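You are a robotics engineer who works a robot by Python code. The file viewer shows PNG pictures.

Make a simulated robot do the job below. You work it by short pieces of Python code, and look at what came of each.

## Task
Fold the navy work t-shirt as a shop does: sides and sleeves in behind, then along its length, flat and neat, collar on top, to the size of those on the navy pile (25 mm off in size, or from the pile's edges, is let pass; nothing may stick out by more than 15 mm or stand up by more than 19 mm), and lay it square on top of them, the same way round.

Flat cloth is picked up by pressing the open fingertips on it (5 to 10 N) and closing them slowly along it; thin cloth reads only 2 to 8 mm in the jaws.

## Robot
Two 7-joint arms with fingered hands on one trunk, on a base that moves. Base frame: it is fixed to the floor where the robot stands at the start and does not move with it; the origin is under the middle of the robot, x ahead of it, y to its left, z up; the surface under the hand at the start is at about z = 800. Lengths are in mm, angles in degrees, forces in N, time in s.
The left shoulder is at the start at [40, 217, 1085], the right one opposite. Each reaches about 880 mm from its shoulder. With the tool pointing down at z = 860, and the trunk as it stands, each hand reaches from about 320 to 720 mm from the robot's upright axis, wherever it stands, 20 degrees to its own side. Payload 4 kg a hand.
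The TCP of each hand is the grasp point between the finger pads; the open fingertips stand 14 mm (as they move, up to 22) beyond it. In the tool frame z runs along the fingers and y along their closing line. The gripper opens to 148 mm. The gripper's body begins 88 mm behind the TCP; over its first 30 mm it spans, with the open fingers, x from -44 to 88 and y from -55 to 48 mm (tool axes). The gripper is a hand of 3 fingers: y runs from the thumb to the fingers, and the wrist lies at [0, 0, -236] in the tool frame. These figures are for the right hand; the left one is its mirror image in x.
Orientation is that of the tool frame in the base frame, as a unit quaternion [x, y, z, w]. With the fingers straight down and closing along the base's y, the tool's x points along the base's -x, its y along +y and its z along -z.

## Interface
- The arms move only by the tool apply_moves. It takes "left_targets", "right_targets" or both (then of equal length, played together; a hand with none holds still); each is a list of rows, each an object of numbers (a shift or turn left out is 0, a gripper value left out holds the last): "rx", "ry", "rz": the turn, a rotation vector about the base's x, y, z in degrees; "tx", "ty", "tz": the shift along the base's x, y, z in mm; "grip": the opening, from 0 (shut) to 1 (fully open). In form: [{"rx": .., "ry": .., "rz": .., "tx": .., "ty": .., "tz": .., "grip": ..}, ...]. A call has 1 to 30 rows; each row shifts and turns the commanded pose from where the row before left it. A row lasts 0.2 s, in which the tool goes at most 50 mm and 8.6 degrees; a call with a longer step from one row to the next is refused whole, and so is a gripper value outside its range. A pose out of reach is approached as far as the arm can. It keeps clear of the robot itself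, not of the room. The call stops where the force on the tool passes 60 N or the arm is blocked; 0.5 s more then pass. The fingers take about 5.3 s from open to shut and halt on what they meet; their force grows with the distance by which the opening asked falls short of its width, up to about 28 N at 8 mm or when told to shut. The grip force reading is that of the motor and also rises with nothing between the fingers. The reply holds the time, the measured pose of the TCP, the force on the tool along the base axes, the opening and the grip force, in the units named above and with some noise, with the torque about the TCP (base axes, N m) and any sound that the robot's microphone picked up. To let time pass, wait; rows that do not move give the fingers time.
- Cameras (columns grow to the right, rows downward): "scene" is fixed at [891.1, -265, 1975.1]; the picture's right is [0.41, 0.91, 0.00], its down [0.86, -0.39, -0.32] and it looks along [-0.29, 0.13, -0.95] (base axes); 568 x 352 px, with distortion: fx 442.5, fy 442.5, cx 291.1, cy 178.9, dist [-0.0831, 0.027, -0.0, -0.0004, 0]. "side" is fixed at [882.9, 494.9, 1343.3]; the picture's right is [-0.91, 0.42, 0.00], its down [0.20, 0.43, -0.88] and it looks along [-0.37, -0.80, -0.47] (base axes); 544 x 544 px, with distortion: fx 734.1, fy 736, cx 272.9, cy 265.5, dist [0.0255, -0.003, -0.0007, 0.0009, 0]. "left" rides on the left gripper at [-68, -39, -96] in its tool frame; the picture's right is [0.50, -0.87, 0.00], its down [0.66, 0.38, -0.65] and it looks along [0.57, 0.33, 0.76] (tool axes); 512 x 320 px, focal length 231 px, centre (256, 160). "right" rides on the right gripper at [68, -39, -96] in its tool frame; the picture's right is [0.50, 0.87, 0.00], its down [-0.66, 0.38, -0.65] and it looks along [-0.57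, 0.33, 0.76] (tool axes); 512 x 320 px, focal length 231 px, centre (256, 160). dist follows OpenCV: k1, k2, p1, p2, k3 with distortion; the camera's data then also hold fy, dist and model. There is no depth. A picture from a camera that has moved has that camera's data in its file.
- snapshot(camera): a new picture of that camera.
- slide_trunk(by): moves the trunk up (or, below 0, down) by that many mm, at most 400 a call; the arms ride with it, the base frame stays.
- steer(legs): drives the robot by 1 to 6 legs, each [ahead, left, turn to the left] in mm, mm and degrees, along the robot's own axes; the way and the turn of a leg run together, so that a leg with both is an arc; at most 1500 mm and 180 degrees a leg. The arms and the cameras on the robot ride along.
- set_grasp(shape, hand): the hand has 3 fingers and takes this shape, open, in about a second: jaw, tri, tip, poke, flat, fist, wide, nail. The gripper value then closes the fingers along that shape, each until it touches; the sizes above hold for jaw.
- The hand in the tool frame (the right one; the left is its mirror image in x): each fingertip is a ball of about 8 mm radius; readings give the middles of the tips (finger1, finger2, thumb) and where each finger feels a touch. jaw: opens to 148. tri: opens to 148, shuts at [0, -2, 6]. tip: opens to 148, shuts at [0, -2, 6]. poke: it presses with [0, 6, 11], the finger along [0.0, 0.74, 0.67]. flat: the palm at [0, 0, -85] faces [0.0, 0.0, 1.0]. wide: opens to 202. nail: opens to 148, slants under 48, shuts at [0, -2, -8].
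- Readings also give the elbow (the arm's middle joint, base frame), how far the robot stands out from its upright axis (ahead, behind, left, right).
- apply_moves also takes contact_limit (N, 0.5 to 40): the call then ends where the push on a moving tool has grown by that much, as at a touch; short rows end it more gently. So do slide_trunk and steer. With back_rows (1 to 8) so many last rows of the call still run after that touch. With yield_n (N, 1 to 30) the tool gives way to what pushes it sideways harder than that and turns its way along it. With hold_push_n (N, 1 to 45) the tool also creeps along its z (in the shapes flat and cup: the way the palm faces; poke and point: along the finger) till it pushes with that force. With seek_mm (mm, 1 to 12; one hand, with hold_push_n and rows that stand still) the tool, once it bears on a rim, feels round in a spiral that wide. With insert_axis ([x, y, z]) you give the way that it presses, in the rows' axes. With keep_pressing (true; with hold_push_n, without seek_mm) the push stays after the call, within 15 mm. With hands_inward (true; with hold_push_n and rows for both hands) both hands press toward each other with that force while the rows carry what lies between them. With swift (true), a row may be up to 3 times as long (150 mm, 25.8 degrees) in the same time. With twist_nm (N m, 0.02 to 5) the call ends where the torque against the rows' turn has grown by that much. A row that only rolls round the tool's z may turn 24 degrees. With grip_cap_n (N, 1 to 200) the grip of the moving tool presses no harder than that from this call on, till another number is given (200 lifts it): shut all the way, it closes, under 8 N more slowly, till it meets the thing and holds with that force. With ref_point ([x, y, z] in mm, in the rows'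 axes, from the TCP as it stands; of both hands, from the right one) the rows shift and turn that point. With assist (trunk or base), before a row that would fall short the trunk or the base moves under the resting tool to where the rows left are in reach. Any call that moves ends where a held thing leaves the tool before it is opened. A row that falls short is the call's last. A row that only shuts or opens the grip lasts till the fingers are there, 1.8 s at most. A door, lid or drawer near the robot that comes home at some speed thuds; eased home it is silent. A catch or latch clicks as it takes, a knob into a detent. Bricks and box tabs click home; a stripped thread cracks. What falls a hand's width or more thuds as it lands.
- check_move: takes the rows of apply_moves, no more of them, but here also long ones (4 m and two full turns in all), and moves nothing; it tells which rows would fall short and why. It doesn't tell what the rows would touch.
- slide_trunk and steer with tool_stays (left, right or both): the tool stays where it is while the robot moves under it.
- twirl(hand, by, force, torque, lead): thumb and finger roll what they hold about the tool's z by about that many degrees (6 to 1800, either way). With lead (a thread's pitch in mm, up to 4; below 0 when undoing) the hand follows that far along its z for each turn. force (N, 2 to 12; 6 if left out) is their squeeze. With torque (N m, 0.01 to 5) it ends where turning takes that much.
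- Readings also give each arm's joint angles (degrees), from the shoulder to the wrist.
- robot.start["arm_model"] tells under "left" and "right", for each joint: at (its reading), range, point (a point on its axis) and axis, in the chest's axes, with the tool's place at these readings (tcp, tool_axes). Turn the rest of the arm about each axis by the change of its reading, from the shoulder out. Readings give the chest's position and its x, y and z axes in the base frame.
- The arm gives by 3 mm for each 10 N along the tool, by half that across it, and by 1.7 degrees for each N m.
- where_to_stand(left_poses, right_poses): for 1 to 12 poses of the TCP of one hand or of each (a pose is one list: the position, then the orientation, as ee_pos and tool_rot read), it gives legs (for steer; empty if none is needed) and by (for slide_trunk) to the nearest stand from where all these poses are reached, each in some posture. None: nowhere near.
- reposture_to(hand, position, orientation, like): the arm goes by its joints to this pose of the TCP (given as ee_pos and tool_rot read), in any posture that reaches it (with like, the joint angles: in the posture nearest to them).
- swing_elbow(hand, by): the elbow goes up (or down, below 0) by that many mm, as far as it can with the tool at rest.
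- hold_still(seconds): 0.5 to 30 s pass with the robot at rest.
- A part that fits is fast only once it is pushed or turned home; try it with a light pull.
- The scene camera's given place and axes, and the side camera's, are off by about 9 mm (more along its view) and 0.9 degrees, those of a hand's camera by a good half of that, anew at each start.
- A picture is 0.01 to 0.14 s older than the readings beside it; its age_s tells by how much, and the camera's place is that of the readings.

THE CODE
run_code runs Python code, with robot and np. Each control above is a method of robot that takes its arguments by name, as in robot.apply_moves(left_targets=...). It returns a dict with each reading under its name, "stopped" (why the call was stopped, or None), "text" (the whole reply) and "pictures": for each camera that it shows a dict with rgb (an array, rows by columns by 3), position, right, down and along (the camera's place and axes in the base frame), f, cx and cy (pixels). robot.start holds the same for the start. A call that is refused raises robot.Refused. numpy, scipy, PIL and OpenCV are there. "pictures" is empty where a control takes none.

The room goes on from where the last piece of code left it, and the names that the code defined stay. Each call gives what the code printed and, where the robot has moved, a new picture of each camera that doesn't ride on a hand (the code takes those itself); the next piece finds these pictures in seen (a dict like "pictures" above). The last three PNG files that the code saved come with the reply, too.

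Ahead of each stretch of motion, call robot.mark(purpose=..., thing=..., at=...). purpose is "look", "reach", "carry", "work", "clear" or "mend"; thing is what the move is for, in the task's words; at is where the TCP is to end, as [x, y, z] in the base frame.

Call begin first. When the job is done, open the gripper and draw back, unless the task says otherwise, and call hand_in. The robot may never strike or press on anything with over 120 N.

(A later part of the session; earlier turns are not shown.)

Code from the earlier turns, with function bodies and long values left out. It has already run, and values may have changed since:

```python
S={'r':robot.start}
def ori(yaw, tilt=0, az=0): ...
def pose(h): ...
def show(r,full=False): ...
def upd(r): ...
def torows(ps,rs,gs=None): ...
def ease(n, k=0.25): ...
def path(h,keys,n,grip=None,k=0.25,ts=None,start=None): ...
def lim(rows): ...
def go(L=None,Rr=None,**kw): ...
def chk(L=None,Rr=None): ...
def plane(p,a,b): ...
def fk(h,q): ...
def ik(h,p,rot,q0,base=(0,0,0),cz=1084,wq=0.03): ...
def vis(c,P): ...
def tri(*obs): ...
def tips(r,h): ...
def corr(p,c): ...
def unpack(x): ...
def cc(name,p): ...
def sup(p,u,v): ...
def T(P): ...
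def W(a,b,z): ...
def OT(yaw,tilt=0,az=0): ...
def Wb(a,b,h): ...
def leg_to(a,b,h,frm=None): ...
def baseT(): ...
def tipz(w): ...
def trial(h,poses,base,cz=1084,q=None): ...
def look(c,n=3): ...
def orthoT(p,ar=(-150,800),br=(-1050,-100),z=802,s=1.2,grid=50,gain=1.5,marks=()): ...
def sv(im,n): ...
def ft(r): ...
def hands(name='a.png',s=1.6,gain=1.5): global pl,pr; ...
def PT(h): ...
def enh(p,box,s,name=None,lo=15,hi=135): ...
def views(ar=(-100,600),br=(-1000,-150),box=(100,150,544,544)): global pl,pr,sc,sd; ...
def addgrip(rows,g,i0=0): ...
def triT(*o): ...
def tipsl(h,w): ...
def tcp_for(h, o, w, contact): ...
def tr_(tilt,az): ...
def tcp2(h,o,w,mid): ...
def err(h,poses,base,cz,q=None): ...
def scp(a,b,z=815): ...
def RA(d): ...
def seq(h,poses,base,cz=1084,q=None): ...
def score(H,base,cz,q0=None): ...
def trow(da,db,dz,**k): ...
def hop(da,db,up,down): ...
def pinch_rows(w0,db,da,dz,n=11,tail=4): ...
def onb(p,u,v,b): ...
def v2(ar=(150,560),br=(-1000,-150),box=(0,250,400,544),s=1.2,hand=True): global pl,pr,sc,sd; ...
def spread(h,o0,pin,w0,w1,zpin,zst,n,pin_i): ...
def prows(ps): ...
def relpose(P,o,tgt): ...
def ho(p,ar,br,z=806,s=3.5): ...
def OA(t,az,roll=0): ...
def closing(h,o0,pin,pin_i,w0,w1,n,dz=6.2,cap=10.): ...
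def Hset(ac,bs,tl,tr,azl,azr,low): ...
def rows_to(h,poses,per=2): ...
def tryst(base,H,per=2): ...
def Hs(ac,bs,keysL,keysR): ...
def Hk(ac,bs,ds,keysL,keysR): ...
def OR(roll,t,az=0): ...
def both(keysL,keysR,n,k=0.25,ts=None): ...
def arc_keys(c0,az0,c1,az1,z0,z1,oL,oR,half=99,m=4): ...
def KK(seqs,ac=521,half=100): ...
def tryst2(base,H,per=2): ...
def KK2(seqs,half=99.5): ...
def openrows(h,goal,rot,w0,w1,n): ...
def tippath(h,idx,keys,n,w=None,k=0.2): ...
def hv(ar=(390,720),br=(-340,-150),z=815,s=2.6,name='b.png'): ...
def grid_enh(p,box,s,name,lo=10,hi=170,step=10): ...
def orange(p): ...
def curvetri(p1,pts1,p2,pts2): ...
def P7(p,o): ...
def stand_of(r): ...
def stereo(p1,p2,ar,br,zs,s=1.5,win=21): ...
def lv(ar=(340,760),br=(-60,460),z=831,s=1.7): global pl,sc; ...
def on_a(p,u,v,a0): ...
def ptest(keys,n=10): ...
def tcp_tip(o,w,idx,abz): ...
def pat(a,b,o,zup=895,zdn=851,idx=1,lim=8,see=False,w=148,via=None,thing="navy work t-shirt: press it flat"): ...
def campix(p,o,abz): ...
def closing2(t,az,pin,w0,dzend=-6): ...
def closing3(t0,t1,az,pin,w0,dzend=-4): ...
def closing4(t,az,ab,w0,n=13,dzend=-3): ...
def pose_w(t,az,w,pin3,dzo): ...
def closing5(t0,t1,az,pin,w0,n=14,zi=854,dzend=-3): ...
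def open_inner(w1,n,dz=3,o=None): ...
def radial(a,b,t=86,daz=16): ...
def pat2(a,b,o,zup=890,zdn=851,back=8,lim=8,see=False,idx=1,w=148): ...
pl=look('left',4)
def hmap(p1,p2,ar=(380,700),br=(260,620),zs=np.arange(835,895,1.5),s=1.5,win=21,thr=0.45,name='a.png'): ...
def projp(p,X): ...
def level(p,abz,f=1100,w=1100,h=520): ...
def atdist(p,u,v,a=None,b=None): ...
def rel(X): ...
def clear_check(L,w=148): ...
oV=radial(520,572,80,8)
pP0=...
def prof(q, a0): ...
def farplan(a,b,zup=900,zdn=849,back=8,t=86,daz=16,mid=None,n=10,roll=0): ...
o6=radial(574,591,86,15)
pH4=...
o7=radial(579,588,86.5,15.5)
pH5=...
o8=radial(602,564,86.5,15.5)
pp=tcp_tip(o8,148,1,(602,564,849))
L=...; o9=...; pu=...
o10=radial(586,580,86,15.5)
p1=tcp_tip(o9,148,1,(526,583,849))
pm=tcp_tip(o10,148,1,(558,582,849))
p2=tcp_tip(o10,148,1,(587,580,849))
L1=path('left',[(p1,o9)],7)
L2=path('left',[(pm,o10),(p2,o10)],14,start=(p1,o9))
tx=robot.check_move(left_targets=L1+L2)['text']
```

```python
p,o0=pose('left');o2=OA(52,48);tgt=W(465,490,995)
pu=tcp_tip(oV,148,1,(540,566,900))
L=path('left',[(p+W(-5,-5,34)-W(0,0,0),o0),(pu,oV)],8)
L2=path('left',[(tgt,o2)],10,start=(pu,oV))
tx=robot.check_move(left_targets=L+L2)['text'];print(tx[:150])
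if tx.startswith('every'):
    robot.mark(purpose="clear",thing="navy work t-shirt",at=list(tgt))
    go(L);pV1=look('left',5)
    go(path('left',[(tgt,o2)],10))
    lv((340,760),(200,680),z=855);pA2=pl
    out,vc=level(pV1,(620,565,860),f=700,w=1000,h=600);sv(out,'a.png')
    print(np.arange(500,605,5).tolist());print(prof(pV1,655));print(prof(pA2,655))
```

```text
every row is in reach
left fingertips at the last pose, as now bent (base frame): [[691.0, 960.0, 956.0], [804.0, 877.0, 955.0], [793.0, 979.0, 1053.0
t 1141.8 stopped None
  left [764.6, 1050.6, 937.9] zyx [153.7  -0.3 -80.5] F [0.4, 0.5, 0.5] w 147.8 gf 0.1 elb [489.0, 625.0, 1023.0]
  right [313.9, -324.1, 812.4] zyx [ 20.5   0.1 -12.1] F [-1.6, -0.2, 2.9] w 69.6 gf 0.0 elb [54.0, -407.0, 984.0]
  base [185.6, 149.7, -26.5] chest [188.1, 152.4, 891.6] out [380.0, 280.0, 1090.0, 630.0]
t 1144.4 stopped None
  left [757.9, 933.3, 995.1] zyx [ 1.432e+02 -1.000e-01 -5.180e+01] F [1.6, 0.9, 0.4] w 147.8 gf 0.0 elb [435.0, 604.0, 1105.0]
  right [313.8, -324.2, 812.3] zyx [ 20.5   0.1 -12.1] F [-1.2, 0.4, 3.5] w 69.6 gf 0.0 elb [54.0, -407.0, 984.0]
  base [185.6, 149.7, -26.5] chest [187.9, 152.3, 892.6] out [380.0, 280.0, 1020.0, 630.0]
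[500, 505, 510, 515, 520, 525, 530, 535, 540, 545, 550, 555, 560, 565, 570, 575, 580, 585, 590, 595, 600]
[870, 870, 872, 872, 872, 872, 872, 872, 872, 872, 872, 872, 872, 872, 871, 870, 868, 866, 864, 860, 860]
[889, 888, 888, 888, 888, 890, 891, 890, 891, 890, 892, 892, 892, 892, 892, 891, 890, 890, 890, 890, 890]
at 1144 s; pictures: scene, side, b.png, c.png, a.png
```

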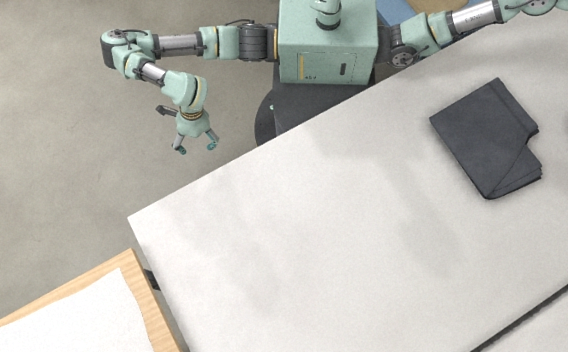

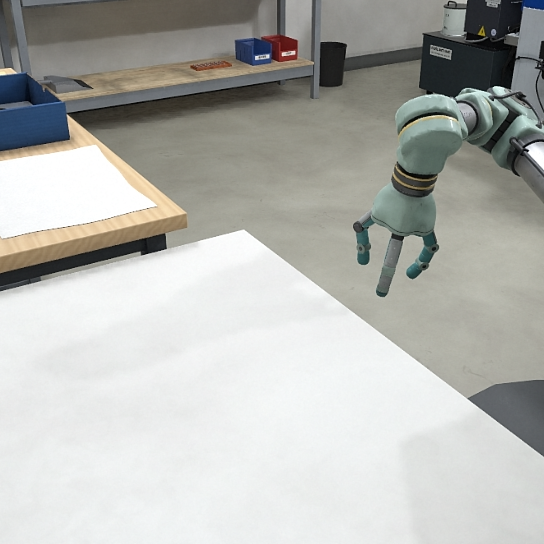

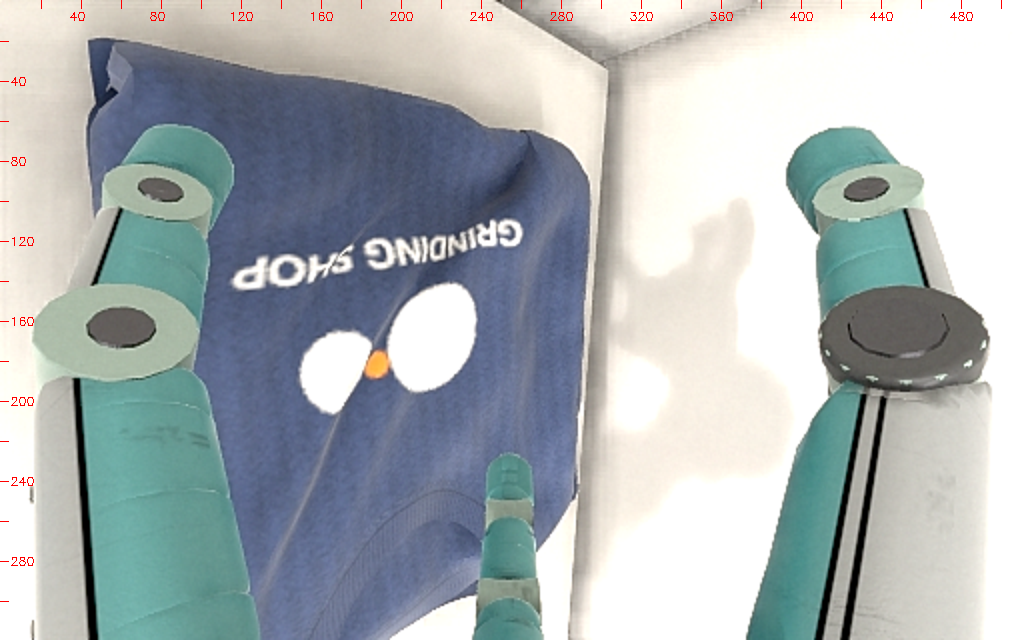

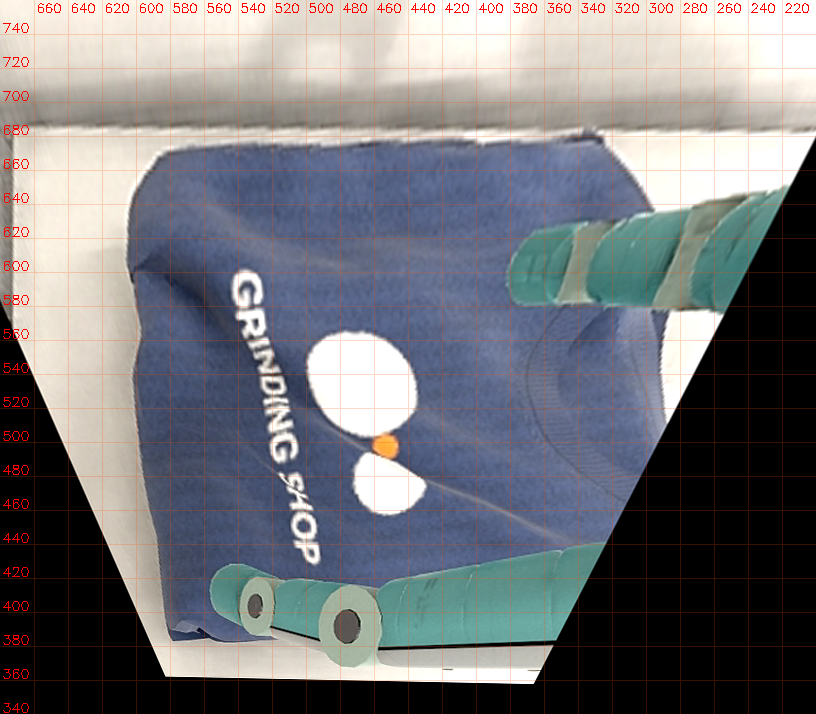

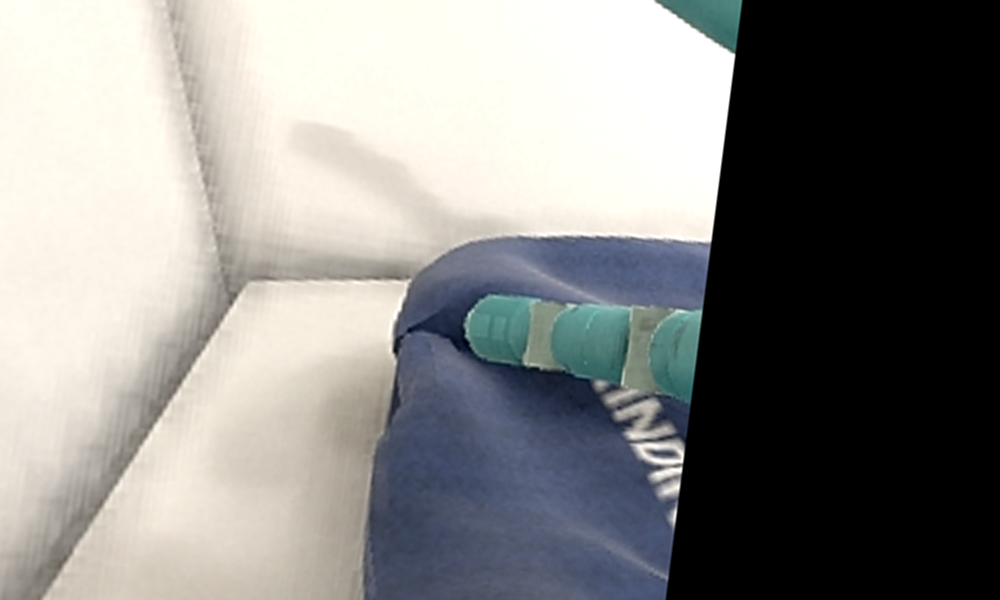

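```python
o2=OA(48,52);tgt=W(460,385,1010)
L=path('left',[(tgt,o2)],8)
tx=robot.check_move(left_targets=L)['text'];print(tx[:50])
if tx.startswith('every'):
    robot.mark(purpose="reach",thing="navy work t-shirt: collar end",at=list(tgt))
    go(L);lv((340,760),(200,680),z=855);pC2=pl
    grid_enh(pA2,(20,0,140,110),8,'a.png',hi=170,step=10)
```

```text
every row is in reach
left fingertips at the last 
t 1147.1 stopped None
  left [763.0, 829.0, 1010.6] zyx [147.8   0.2 -47.9] F [2.3, 0.4, 0.2] w 147.8 gf 0.0 elb [427.0, 538.0, 1173.0]
  right [313.6, -324.5, 812.2] zyx [ 20.5   0.1 -12.1] F [-1.5, 0.4, 3.0] w 69.6 gf 0.0 elb [54.0, -407.0, 984.0]
  base [185.6, 149.7, -26.5] chest [187.9, 151.9, 892.6] out [380.0, 280.0, 930.0, 630.0]
at 1147 s; pictures: scene, side, b.png, c.png, a.png
```

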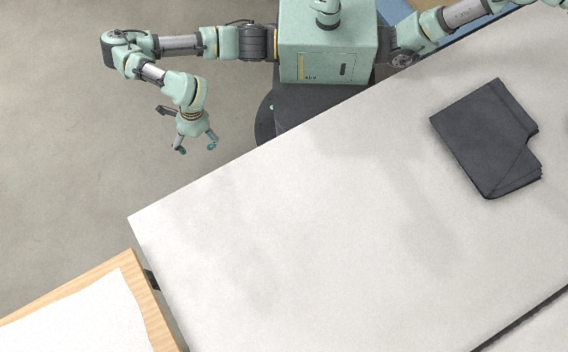

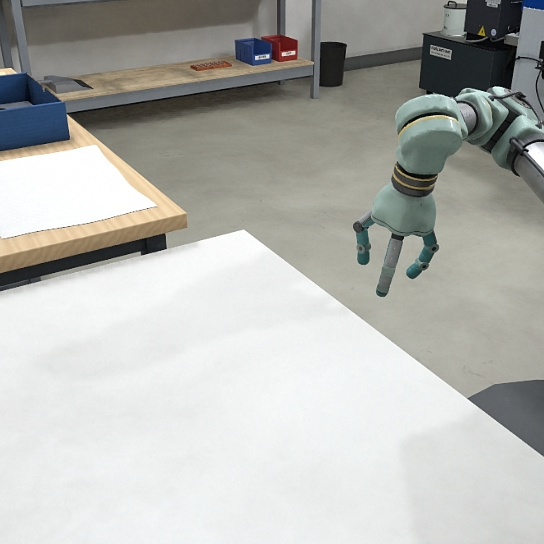

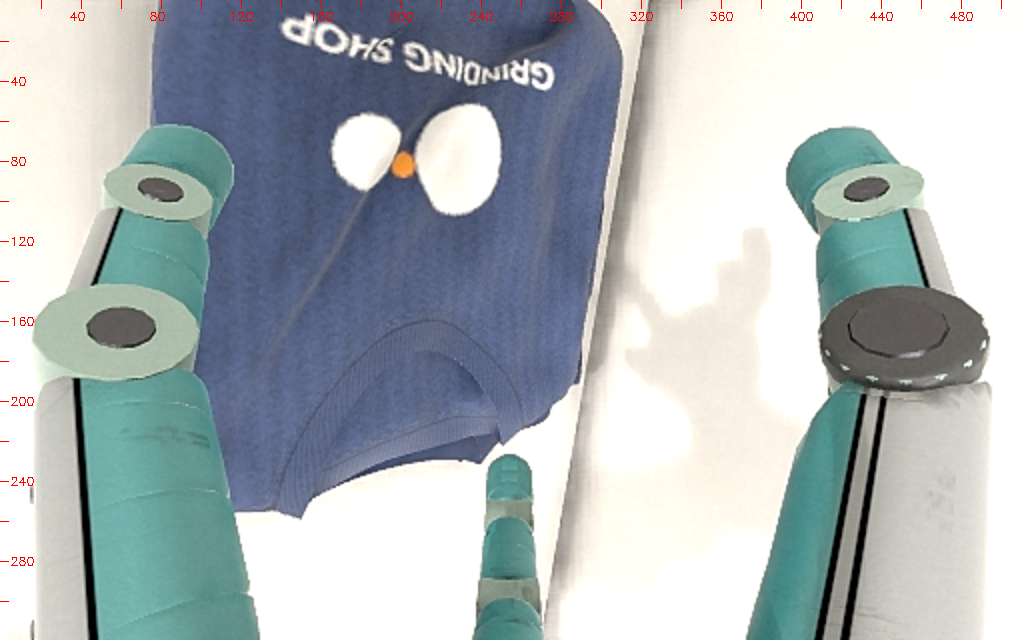

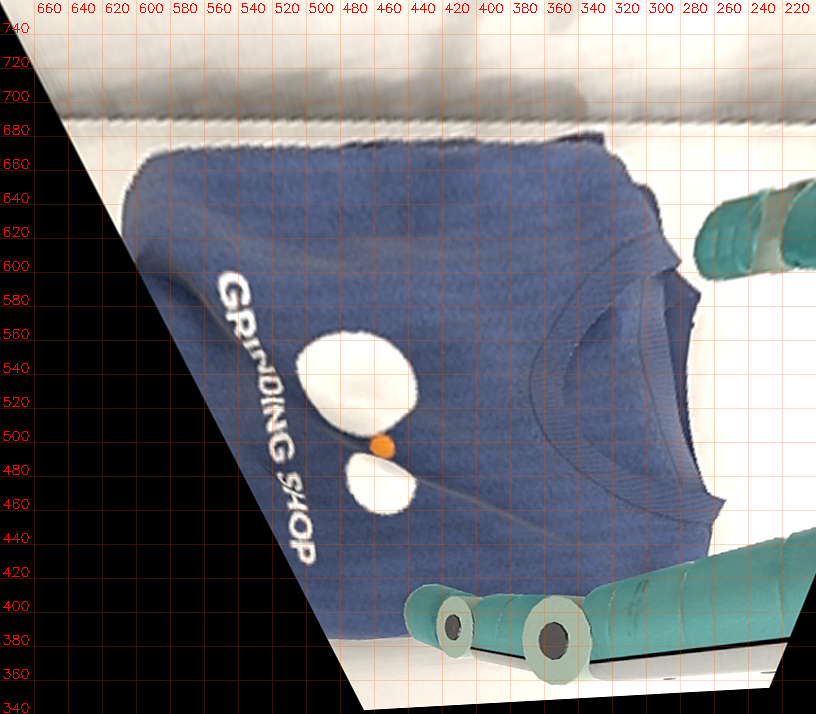

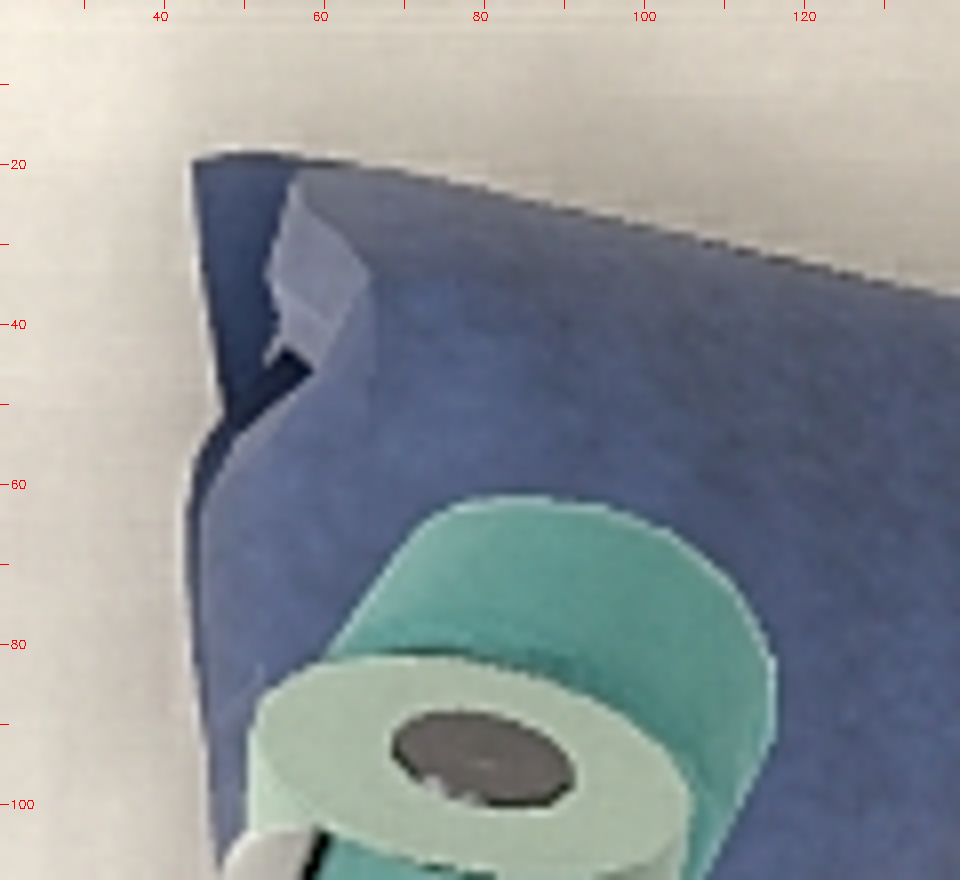

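```python
o9=radial(575,581,85.5,15);o10=radial(586,580,86,15.5)
pm=tcp_tip(radial(550,560,78,12),148,1,(530,545,925));pu=tcp_tip(o9,148,1,(561,575,895));p1=tcp_tip(o9,148,1,(567,581,849));p2=tcp_tip(o10,148,1,(587,579,849))
for n in (14,16,12):
    L=path('left',[(pm,radial(550,560,78,12)),(pu,o9)],n)
    L1=path('left',[(p1,o9)],7,start=(pu,o9));L2=path('left',[(p2,o10)],6,start=(p1,o9))
    tx=robot.check_move(left_targets=L+L1+L2)['text'];print(tx[:150],clear_check(L))
    if tx.startswith('every'): break
if tx.startswith('every') and clear_check(L)>880:
    robot.mark(purpose="work",thing="navy work t-shirt: slide the fold square onto the pile",at=list(p2))
    go(L);pH7=look('left',4)
    go(path('left',[(p1,o9)],7),contact_limit=8);print([T(t).round() for t in tips(S['r'],'left')])
    pP14=look('left',4)
    L2=path('left',[(p2,o10)],6)
    if robot.check_move(left_targets=L2)['text'].startswith('every'):
        go(L2);print([T(t).round() for t in tips(S['r'],'left')])
    pP15=look('left',4)
    sv(np.hstack([ho(q,(400,760),(490,650),z=858,s=2.6) for q in (pH7,pP14,pP15)]),'c.png')
    out,vc=level(pP15,(630,570,860),f=600,w=900,h=500);sv(out,'a.png')
    print(np.arange(500,605,5).tolist());print(prof(pP14,647));print(prof(pP15,662))
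```

```text
every row is in reach
left fingertips at the last pose, as now bent (base frame): [[740.0, 1088.0, 849.0], [871.0, 1035.0, 849.0], [809.0, 1069.0, 972 895.0
t 1150.5 stopped None
  left [779.8, 1053.4, 935.8] zyx [158.2  -0.4 -85.4] F [0.1, 0.2, 0.5] w 147.8 gf 0.0 elb [520.0, 617.0, 995.0]
  right [313.8, -324.1, 812.3] zyx [ 20.5   0.1 -12.1] F [-1.1, -0.4, 3.2] w 69.6 gf 0.0 elb [54.0, -407.0, 984.0]
  base [185.6, 149.7, -26.5] chest [188.3, 152.4, 892.4] out [380.0, 280.0, 1090.0, 630.0]
t 1153.2 stopped None
  left [783.7, 1057.5, 891.2] zyx [157.5   0.5 -85.2] F [-1.2, 0.1, 2.0] w 147.8 gf 0.0 elb [521.0, 626.0, 963.0]
  right [313.7, -324.3, 812.2] zyx [ 20.5   0.1 -12.1] F [-1.9, -0.3, 3.6] w 69.6 gf 0.1 elb [54.0, -407.0, 984.0]
  base [185.6, 149.7, -26.5] chest [187.9, 152.0, 892.4] out [380.0, 280.0, 1100.0, 630.0]
[array([441., 646., 849.]), array([567., 579., 852.]), array([508., 622., 973.])]
t 1155.0 stopped None
  left [801.9, 1057.4, 890.9] zyx [157.8  -0.  -85.9] F [-3.3, 0.8, 4.7] w 147.5 gf 0.2 elb [540.0, 620.0, 905.0]
  right [313.4, -324.7, 812.1] zyx [ 20.5   0.1 -12.1] F [-1.4, 0.7, 4.0] w 69.6 gf 0.0 elb [54.0, -407.0, 984.0]
  base [185.6, 149.7, -26.5] chest [187.4, 151.7, 890.0] out [380.0, 280.0, 1100.0, 630.0]
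[array([459., 644., 850.]), array([584., 579., 850.]), array([526., 619., 973.])]
[500, 505, 510, 515, 520, 525, 530, 535, 540, 545, 550, 555, 560, 565, 570, 575, 580, 585, 590, 595, 600]
[903, 874, 874, 874, 875, 876, 876, 876, 876, 876, 876, 876, 876, 875, 874, 874, 872, 871, 868, 866, 862]
[0, 872, 872, 872, 873, 874, 874, 874, 874, 874, 874, 874, 874, 874, 873, 872, 871, 868, 866, 863, 859]
at 1155 s; pictures: scene, side, c.png, a.png
```

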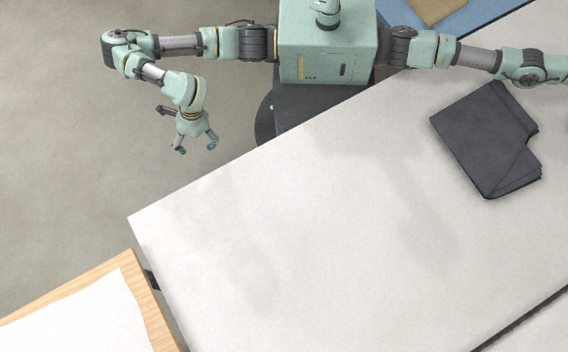

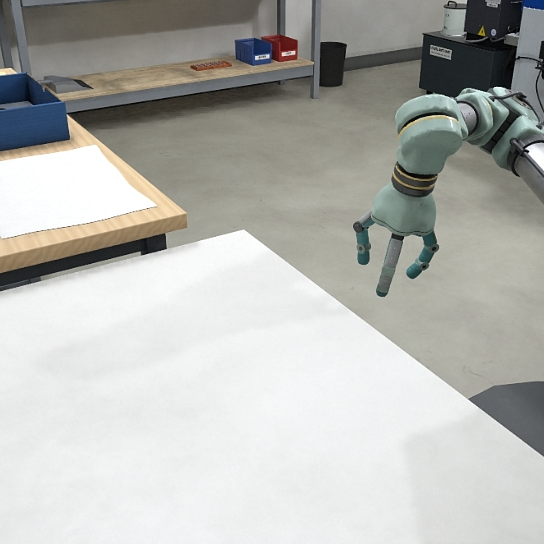

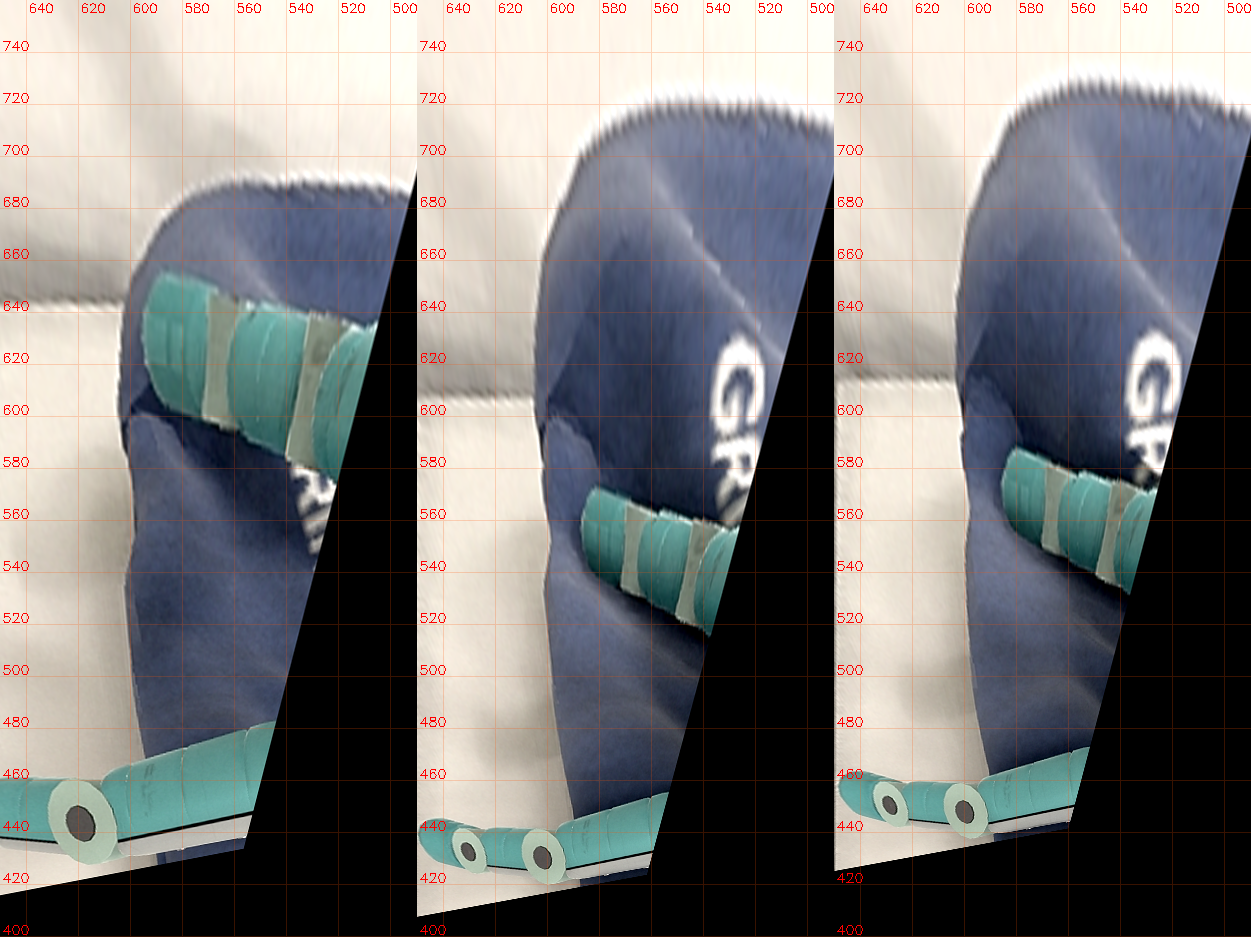

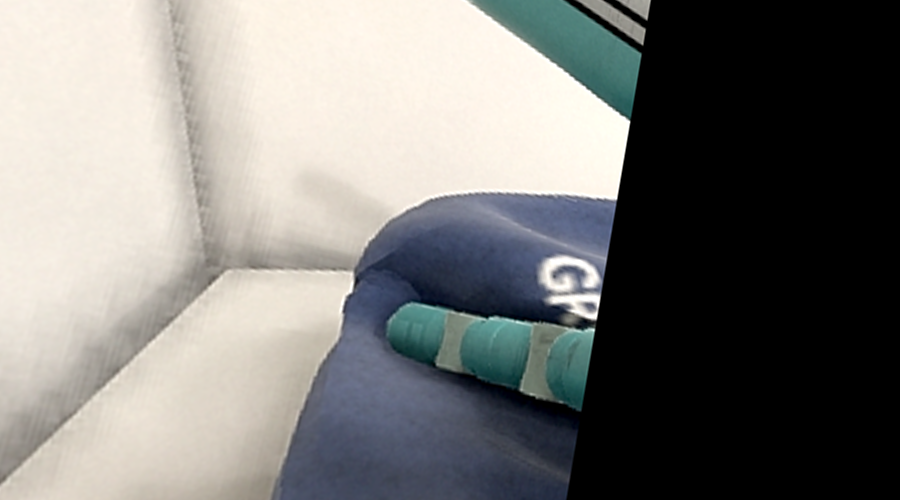

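```python
a,b=640,420;oq=radial(a,b,76,16)
p,o0=pose('left')
pu=tcp_tip(oq,148,1,(a-6,b-2,895));p1=tcp_tip(oq,148,1,(a,b,850));p2=tcp_tip(oq,148,1,(a+3,b-17,850))
L=path('left',[(p+W(-4,-6,40)-W(0,0,0),o0),(tcp_tip(radial(610,500,82,16),148,1,(605,500,905)),radial(610,500,82,16)),(pu,oq)],15)
L1=path('left',[(p1,oq)],7,start=(pu,oq));L2=path('left',[(p2,oq)],6,start=(p1,oq))
tx=robot.check_move(left_targets=L+L1+L2)['text'];print(tx[:150],[T(p1+oq.apply(x)).round() for x in tipsl('left',148)])
if tx.startswith('every'):
    robot.mark(purpose="work",thing="navy work t-shirt: draw the top half smooth toward the collar",at=list(p2))
    go(L);pH8=look('left',4)
    go(path('left',[(p1,oq)],7),contact_limit=8);print([T(t).round() for t in tips(S['r'],'left')])
    pP16=look('left',4)
    go(path('left',[(p2,oq)],6));print([T(t).round() for t in tips(S['r'],'left')])
    pP17=look('left',4)
    for q,n in [(pH8,'a.png'),(pP16,'b.png'),(pP17,'c.png')]:
        out,vc=level(q,(645,540,860),f=500,w=800,h=420);sv(out,n);print(T(q['position']).round())
    print(np.arange(500,605,5).tolist())
    for q in (pH8,pP16,pP17): print(prof(q,657))
```

```text
every row is in reach
left fingertips at the last pose, as now bent (base frame): [[825.0, 940.0, 849.0], [945.0, 866.0, 849.0], [901.0, 927.0, 968.0] [array([527., 506., 850.]), array([640., 420., 850.]), array([602., 487., 969.])]
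t 1158.7 stopped None
  left [877.4, 920.2, 934.6] zyx [ 1.486e+02 -1.000e-01 -7.650e+01] F [0.1, 1.1, -0.6] w 147.8 gf 0.1 elb [529.0, 576.0, 1062.0]
  right [313.8, -324.2, 812.3] zyx [ 20.5   0.1 -12.1] F [-2.1, -0.1, 3.4] w 69.6 gf 0.1 elb [54.0, -407.0, 985.0]
  base [185.7, 149.7, -26.5] chest [188.4, 152.1, 892.0] out [380.0, 280.0, 1030.0, 630.0]
t 1161.1 stopped None
  left [880.4, 921.1, 895.7] zyx [ 1.48e+02 -1.00e-01 -7.60e+01] F [-1.4, -1.7, 5.1] w 147.2 gf 0.1 elb [535.0, 583.0, 1042.0]
  right [313.2, -324.9, 812.0] zyx [ 20.5  -0.  -12.1] F [-2.0, -0.1, 3.0] w 69.6 gf 0.2 elb [54.0, -407.0, 985.0]
  base [185.6, 149.7, -26.5] chest [187.7, 151.3, 891.9] out [380.0, 280.0, 1030.0, 630.0]
[array([524., 506., 856.]), array([640., 420., 856.]), array([602., 486., 974.])]
t 1163.0 stopped None
  left [885.2, 907.8, 894.4] zyx [148.1  -0.2 -76.7] F [-2.1, 6.1, 11.3] w 147.2 gf 0.0 elb [539.0, 578.0, 1045.0]
  right [313.0, -324.9, 812.0] zyx [ 20.5  -0.  -12. ] F [-1.7, -0.1, 3.2] w 69.6 gf 0.0 elb [54.0, -407.0, 985.0]
  base [185.6, 149.8, -26.5] chest [186.8, 151.5, 891.9] out [380.0, 280.0, 1020.0, 630.0]
[array([530., 492., 855.]), array([642., 409., 855.]), array([605., 471., 973.])]
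[477. 442. 996.]
[480. 444. 958.]
[483. 429. 956.]
[500, 505, 510, 515, 520, 525, 530, 535, 540, 545, 550, 555, 560, 565, 570, 575, 580, 585, 590, 595, 600]
[884, 886, 885, 886, 886, 884, 884, 882, 881, 880, 880, 880, 876, 875, 877, 877, 878, 878, 878, 880, 880]
[872, 873, 874, 874, 874, 874, 874, 874, 874, 874, 875, 875, 875, 874, 874, 873, 872, 871, 870, 867, 866]
[874, 874, 874, 874, 874, 874, 875, 875, 874, 874, 876, 876, 876, 875, 875, 874, 872, 872, 870, 868, 867]
at 1163 s; pictures: scene, side, a.png, b.png, c.png
```

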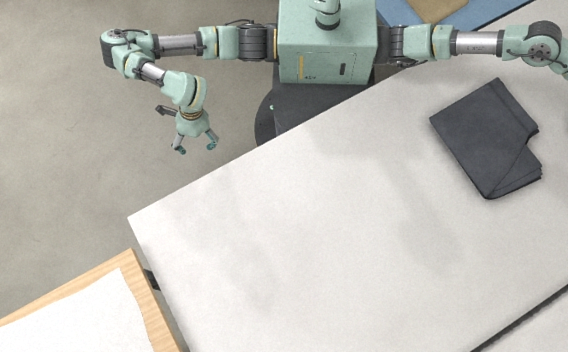

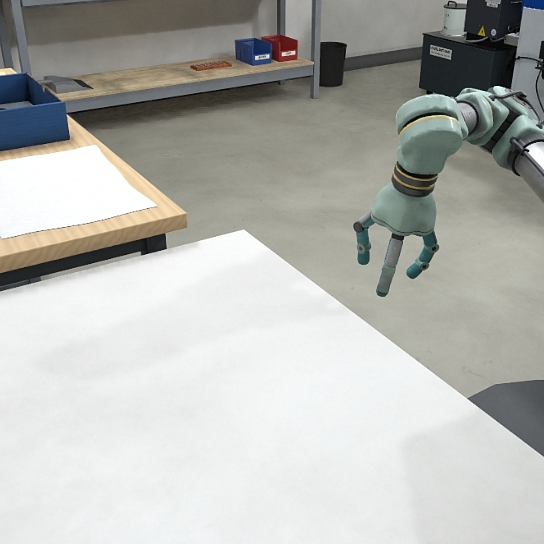

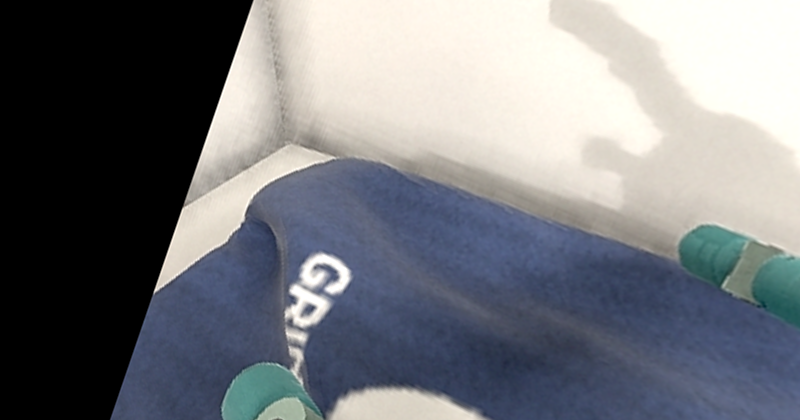

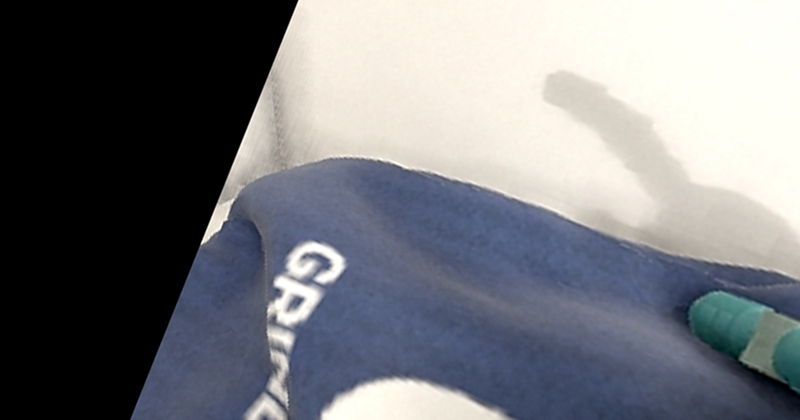

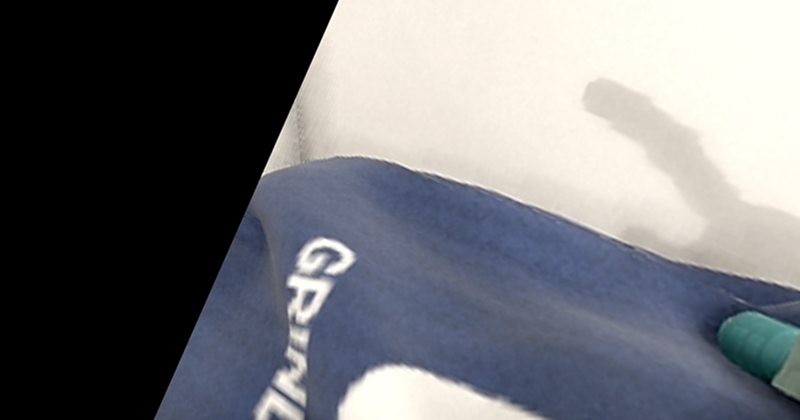

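```python
def farpat(a,b,t=86.5,daz=15.5,zdn=850,zup=895,see=False,hold=0):
    o=radial(a,b,t,daz);u=np.array([a+28,b+75.]);u/=np.linalg.norm(u)
    p,o0=pose('left');tz=(p+o0.apply(tipsl('left',148)[1]))[2]
    pp=tcp_tip(o,148,1,(a,b,zdn))
    for back,extra in [(8,0),(12,2),(16,4),(8,5)]:
        pu=tcp_tip(o,148,1,(a-back*u[0],b-back*u[1],zup))
        keys=([(p+W(-6*u[0],-6*u[1],zup-6-tz)-W(0,0,0),o0)] if tz<zup-15 else [])+[(pu,o)]
        n=max(6,int((np.linalg.norm(pu-p)+25)/16)+2,int(np.degrees((o*o0.inv()).magnitude())/5)+2)+extra
        L=path('left',keys,n);L2=path('left',[(pp,o)],7,start=(pu,o))
        tx=robot.check_move(left_targets=(L+L2)[:30])['text']
        if tx.startswith('every'): break
    else: print(tx[:150]);return None
    robot.mark(purpose="work",thing="navy work t-shirt: press it flat",at=list(pp))
    upd(robot.apply_moves(left_targets=L));ph=look('left',4)
    r=upd(robot.apply_moves(left_targets=path('left',[(pp,o)],7)+[{}]*hold,contact_limit=10))
    print('pat',(a,b),'t',r['time_s'],'F',r['left_contact_force'],[T(t).round() for t in tips(S['r'],'left')][:2],r['stopped'] and 'touch')
    return ph,look('left',4)
q1=farpat(634,532,hold=3)
if q1:
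    q2=farpat(606,561,hold=3)
    out,vc=level(q1[1],(630,570,860),f=550,w=900,h=450);sv(out,'a.png')
    print(np.arange(500,605,5).tolist());print(prof(q1[1],657))
    if q2:
        out,vc=level(q2[0],(630,570,860),f=550,w=900,h=450);sv(out,'b.png')
        out,vc=level(q2[1],(630,570,860),f=550,w=900,h=450);sv(out,'c.png');print(prof(q2[1],657))
```

```text
pat (634, 532) t 1171.8 F [-0.8, -0.5, 6.1] [array([514., 605., 852.]), array([634., 529., 857.])] None
left hand would fall short: row 18 (row 18: the arm is stretched; short by 7.0 mm and 0.0 degrees; no clear posture reaches the last pose from here; i
[500, 505, 510, 515, 520, 525, 530, 535, 540, 545, 550, 555, 560, 565, 570, 575, 580, 585, 590, 595, 600]
[868, 868, 866, 866, 864, 862, 860, 860, 860, 863, 866, 868, 870, 870, 868, 868, 866, 864, 863, 862, 858]
at 1172 s; pictures: scene, side, a.png
```

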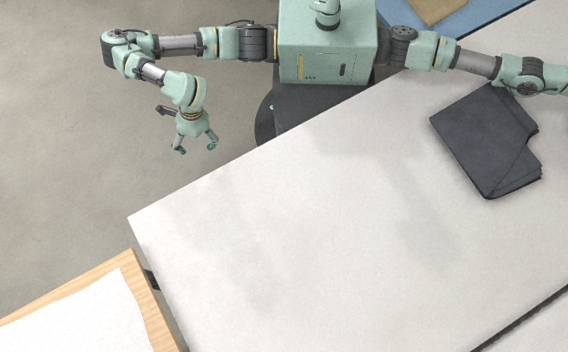

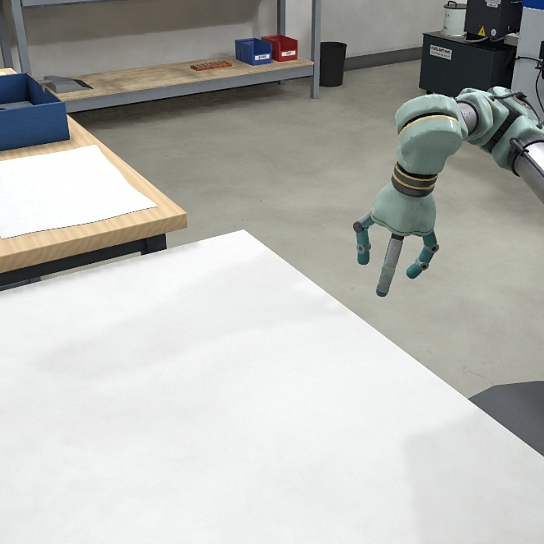

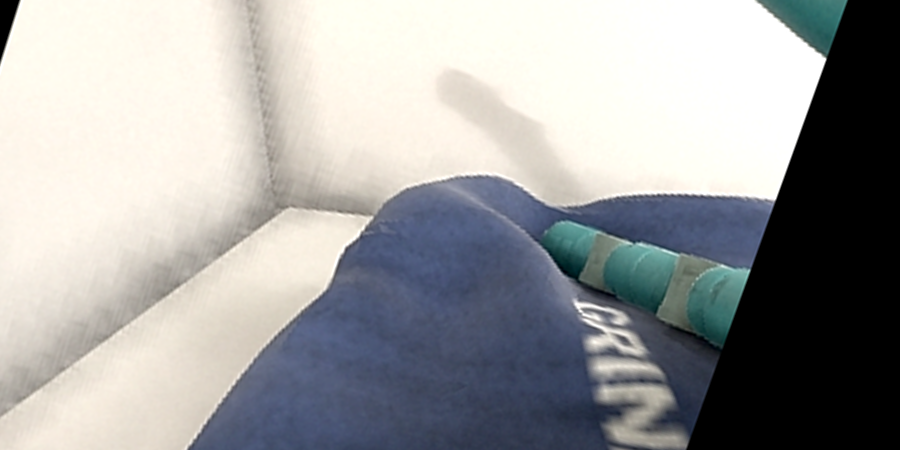

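```python
q2=None
for ab in [(608,557),(605,556),(602,553)]:
    q2=farpat(*ab,hold=3,t=86,daz=15.5)
    if q2: break
if q2:
    out,vc=level(q2[0],(630,570,860),f=550,w=900,h=450);sv(out,'a.png')
    out,vc=level(q2[1],(630,570,860),f=550,w=900,h=450);sv(out,'b.png');print(np.arange(500,605,5).tolist());print(prof(q2[1],657))
    q3=farpat(565,520,t=78,daz=12)
    if q3:
        out,vc=level(q3[0],(600,540,860),f=500,w=900,h=520);sv(out,'c.png');print(prof(q3[0],657));print(prof(q3[1],657))
```

```text
pat (608, 557) t 1177.3 F [-0.9, -0.1, 5.9] [array([485., 626., 852.]), array([607., 557., 855.])] None
[500, 505, 510, 515, 520, 525, 530, 535, 540, 545, 550, 555, 560, 565, 570, 575, 580, 585, 590, 595, 600]
[874, 874, 873, 874, 873, 873, 872, 872, 872, 873, 873, 874, 874, 874, 872, 871, 869, 866, 862, 857, 851]
pat (565, 520) t 1182.0 F [-0.4, -0.4, 3.8] [array([445., 595., 852.]), array([564., 518., 854.])] None
[874, 874, 874, 874, 874, 874, 874, 874, 874, 874, 874, 874, 874, 874, 874, 872, 869, 866, 862, 860, 863]
[872, 873, 873, 873, 872, 873, 873, 873, 873, 874, 874, 874, 874, 874, 874, 872, 870, 866, 863, 860, 856]
at 1182 s; pictures: scene, side, a.png, b.png, c.png
```

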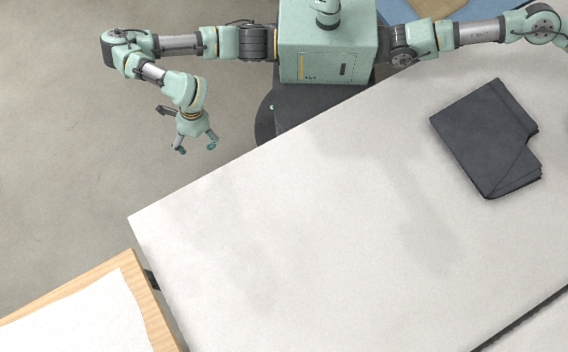

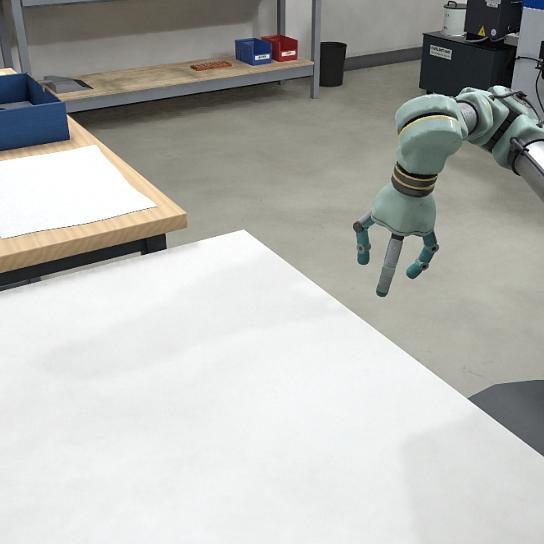

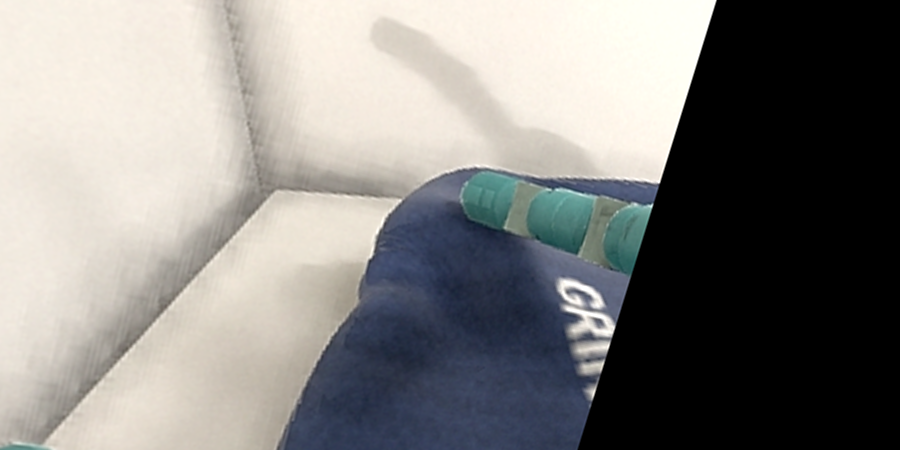

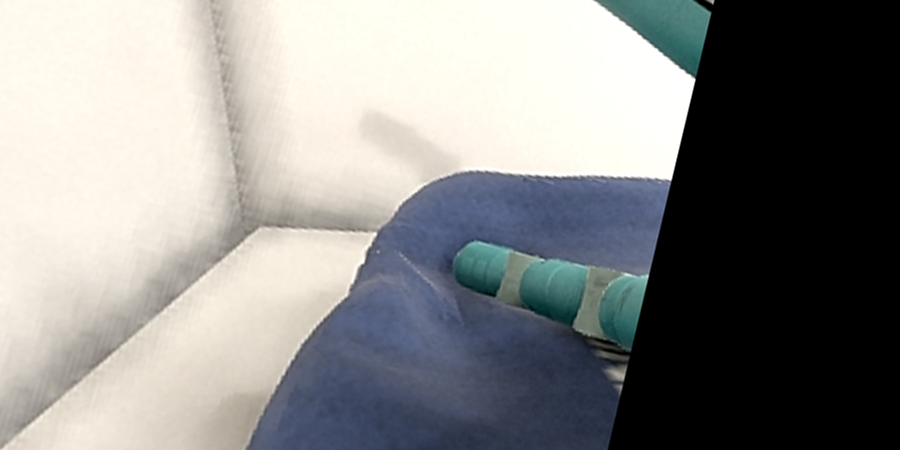

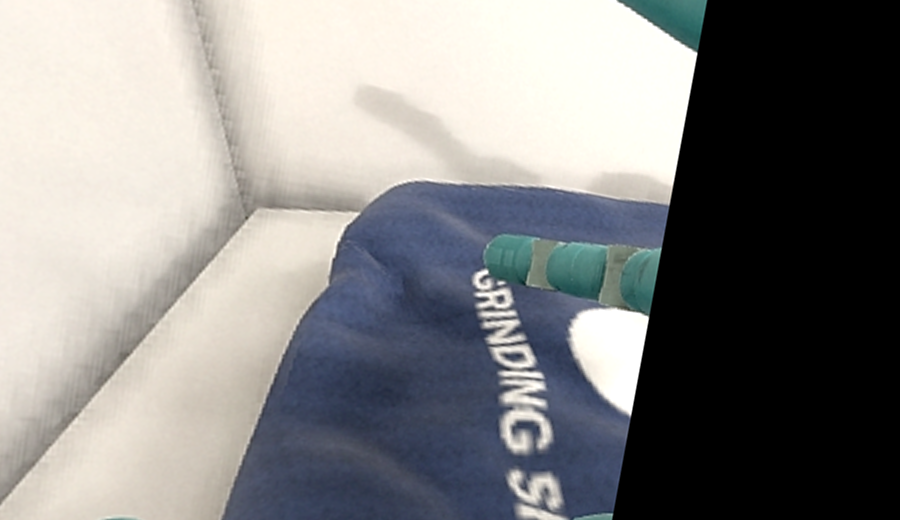

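```python
p,o0=pose('left');o2=OA(54,52);tgt=W(430,480,995)
L=path('left',[(p+W(-4,-4,36)-W(0,0,0),o0),(tgt,o2)],13)
tx=robot.check_move(left_targets=L)['text'];print(tx[:100],[campix(tgt,o2,q) for q in [(391,590,850),(395,480,850),(660,600,860),(660,300,850)]])
if tx.startswith('every'):
    robot.mark(purpose="reach",thing="navy work t-shirt: near corner of the fold",at=list(tgt))
    go(L);lv((340,760),(200,680),z=855);pA3=pl;print(T(pl['position']))
    grid_enh(pA3,(80,0,240,130),6,'a.png',hi=170,step=10)
```

```text
every row is in reach
left fingertips at the last pose, as now bent (base frame): [[655.0, 944.0, 95 [array([117.,  14.]), array([112., 142.]), array([304.,  88.]), array([282., 265.])]
t 1185.3 stopped None
  left [724.7, 920.9, 992.4] zyx [ 1.477e+02 -1.000e-01 -5.420e+01] F [1.7, -0.6, -0.2] w 146.8 gf 0.0 elb [392.0, 599.0, 1130.0]
  right [313.8, -324.3, 812.2] zyx [ 20.5   0.1 -12.1] F [-1.8, 0.2, 3.7] w 69.6 gf 0.1 elb [54.0, -407.0, 986.0]
  base [185.6, 149.7, -26.5] chest [187.8, 152.2, 892.4] out [380.0, 280.0, 990.0, 630.0]
[ 342.85173323  482.36403623 1080.11470803]
at 1185 s; pictures: scene, side, b.png, c.png, a.png
```

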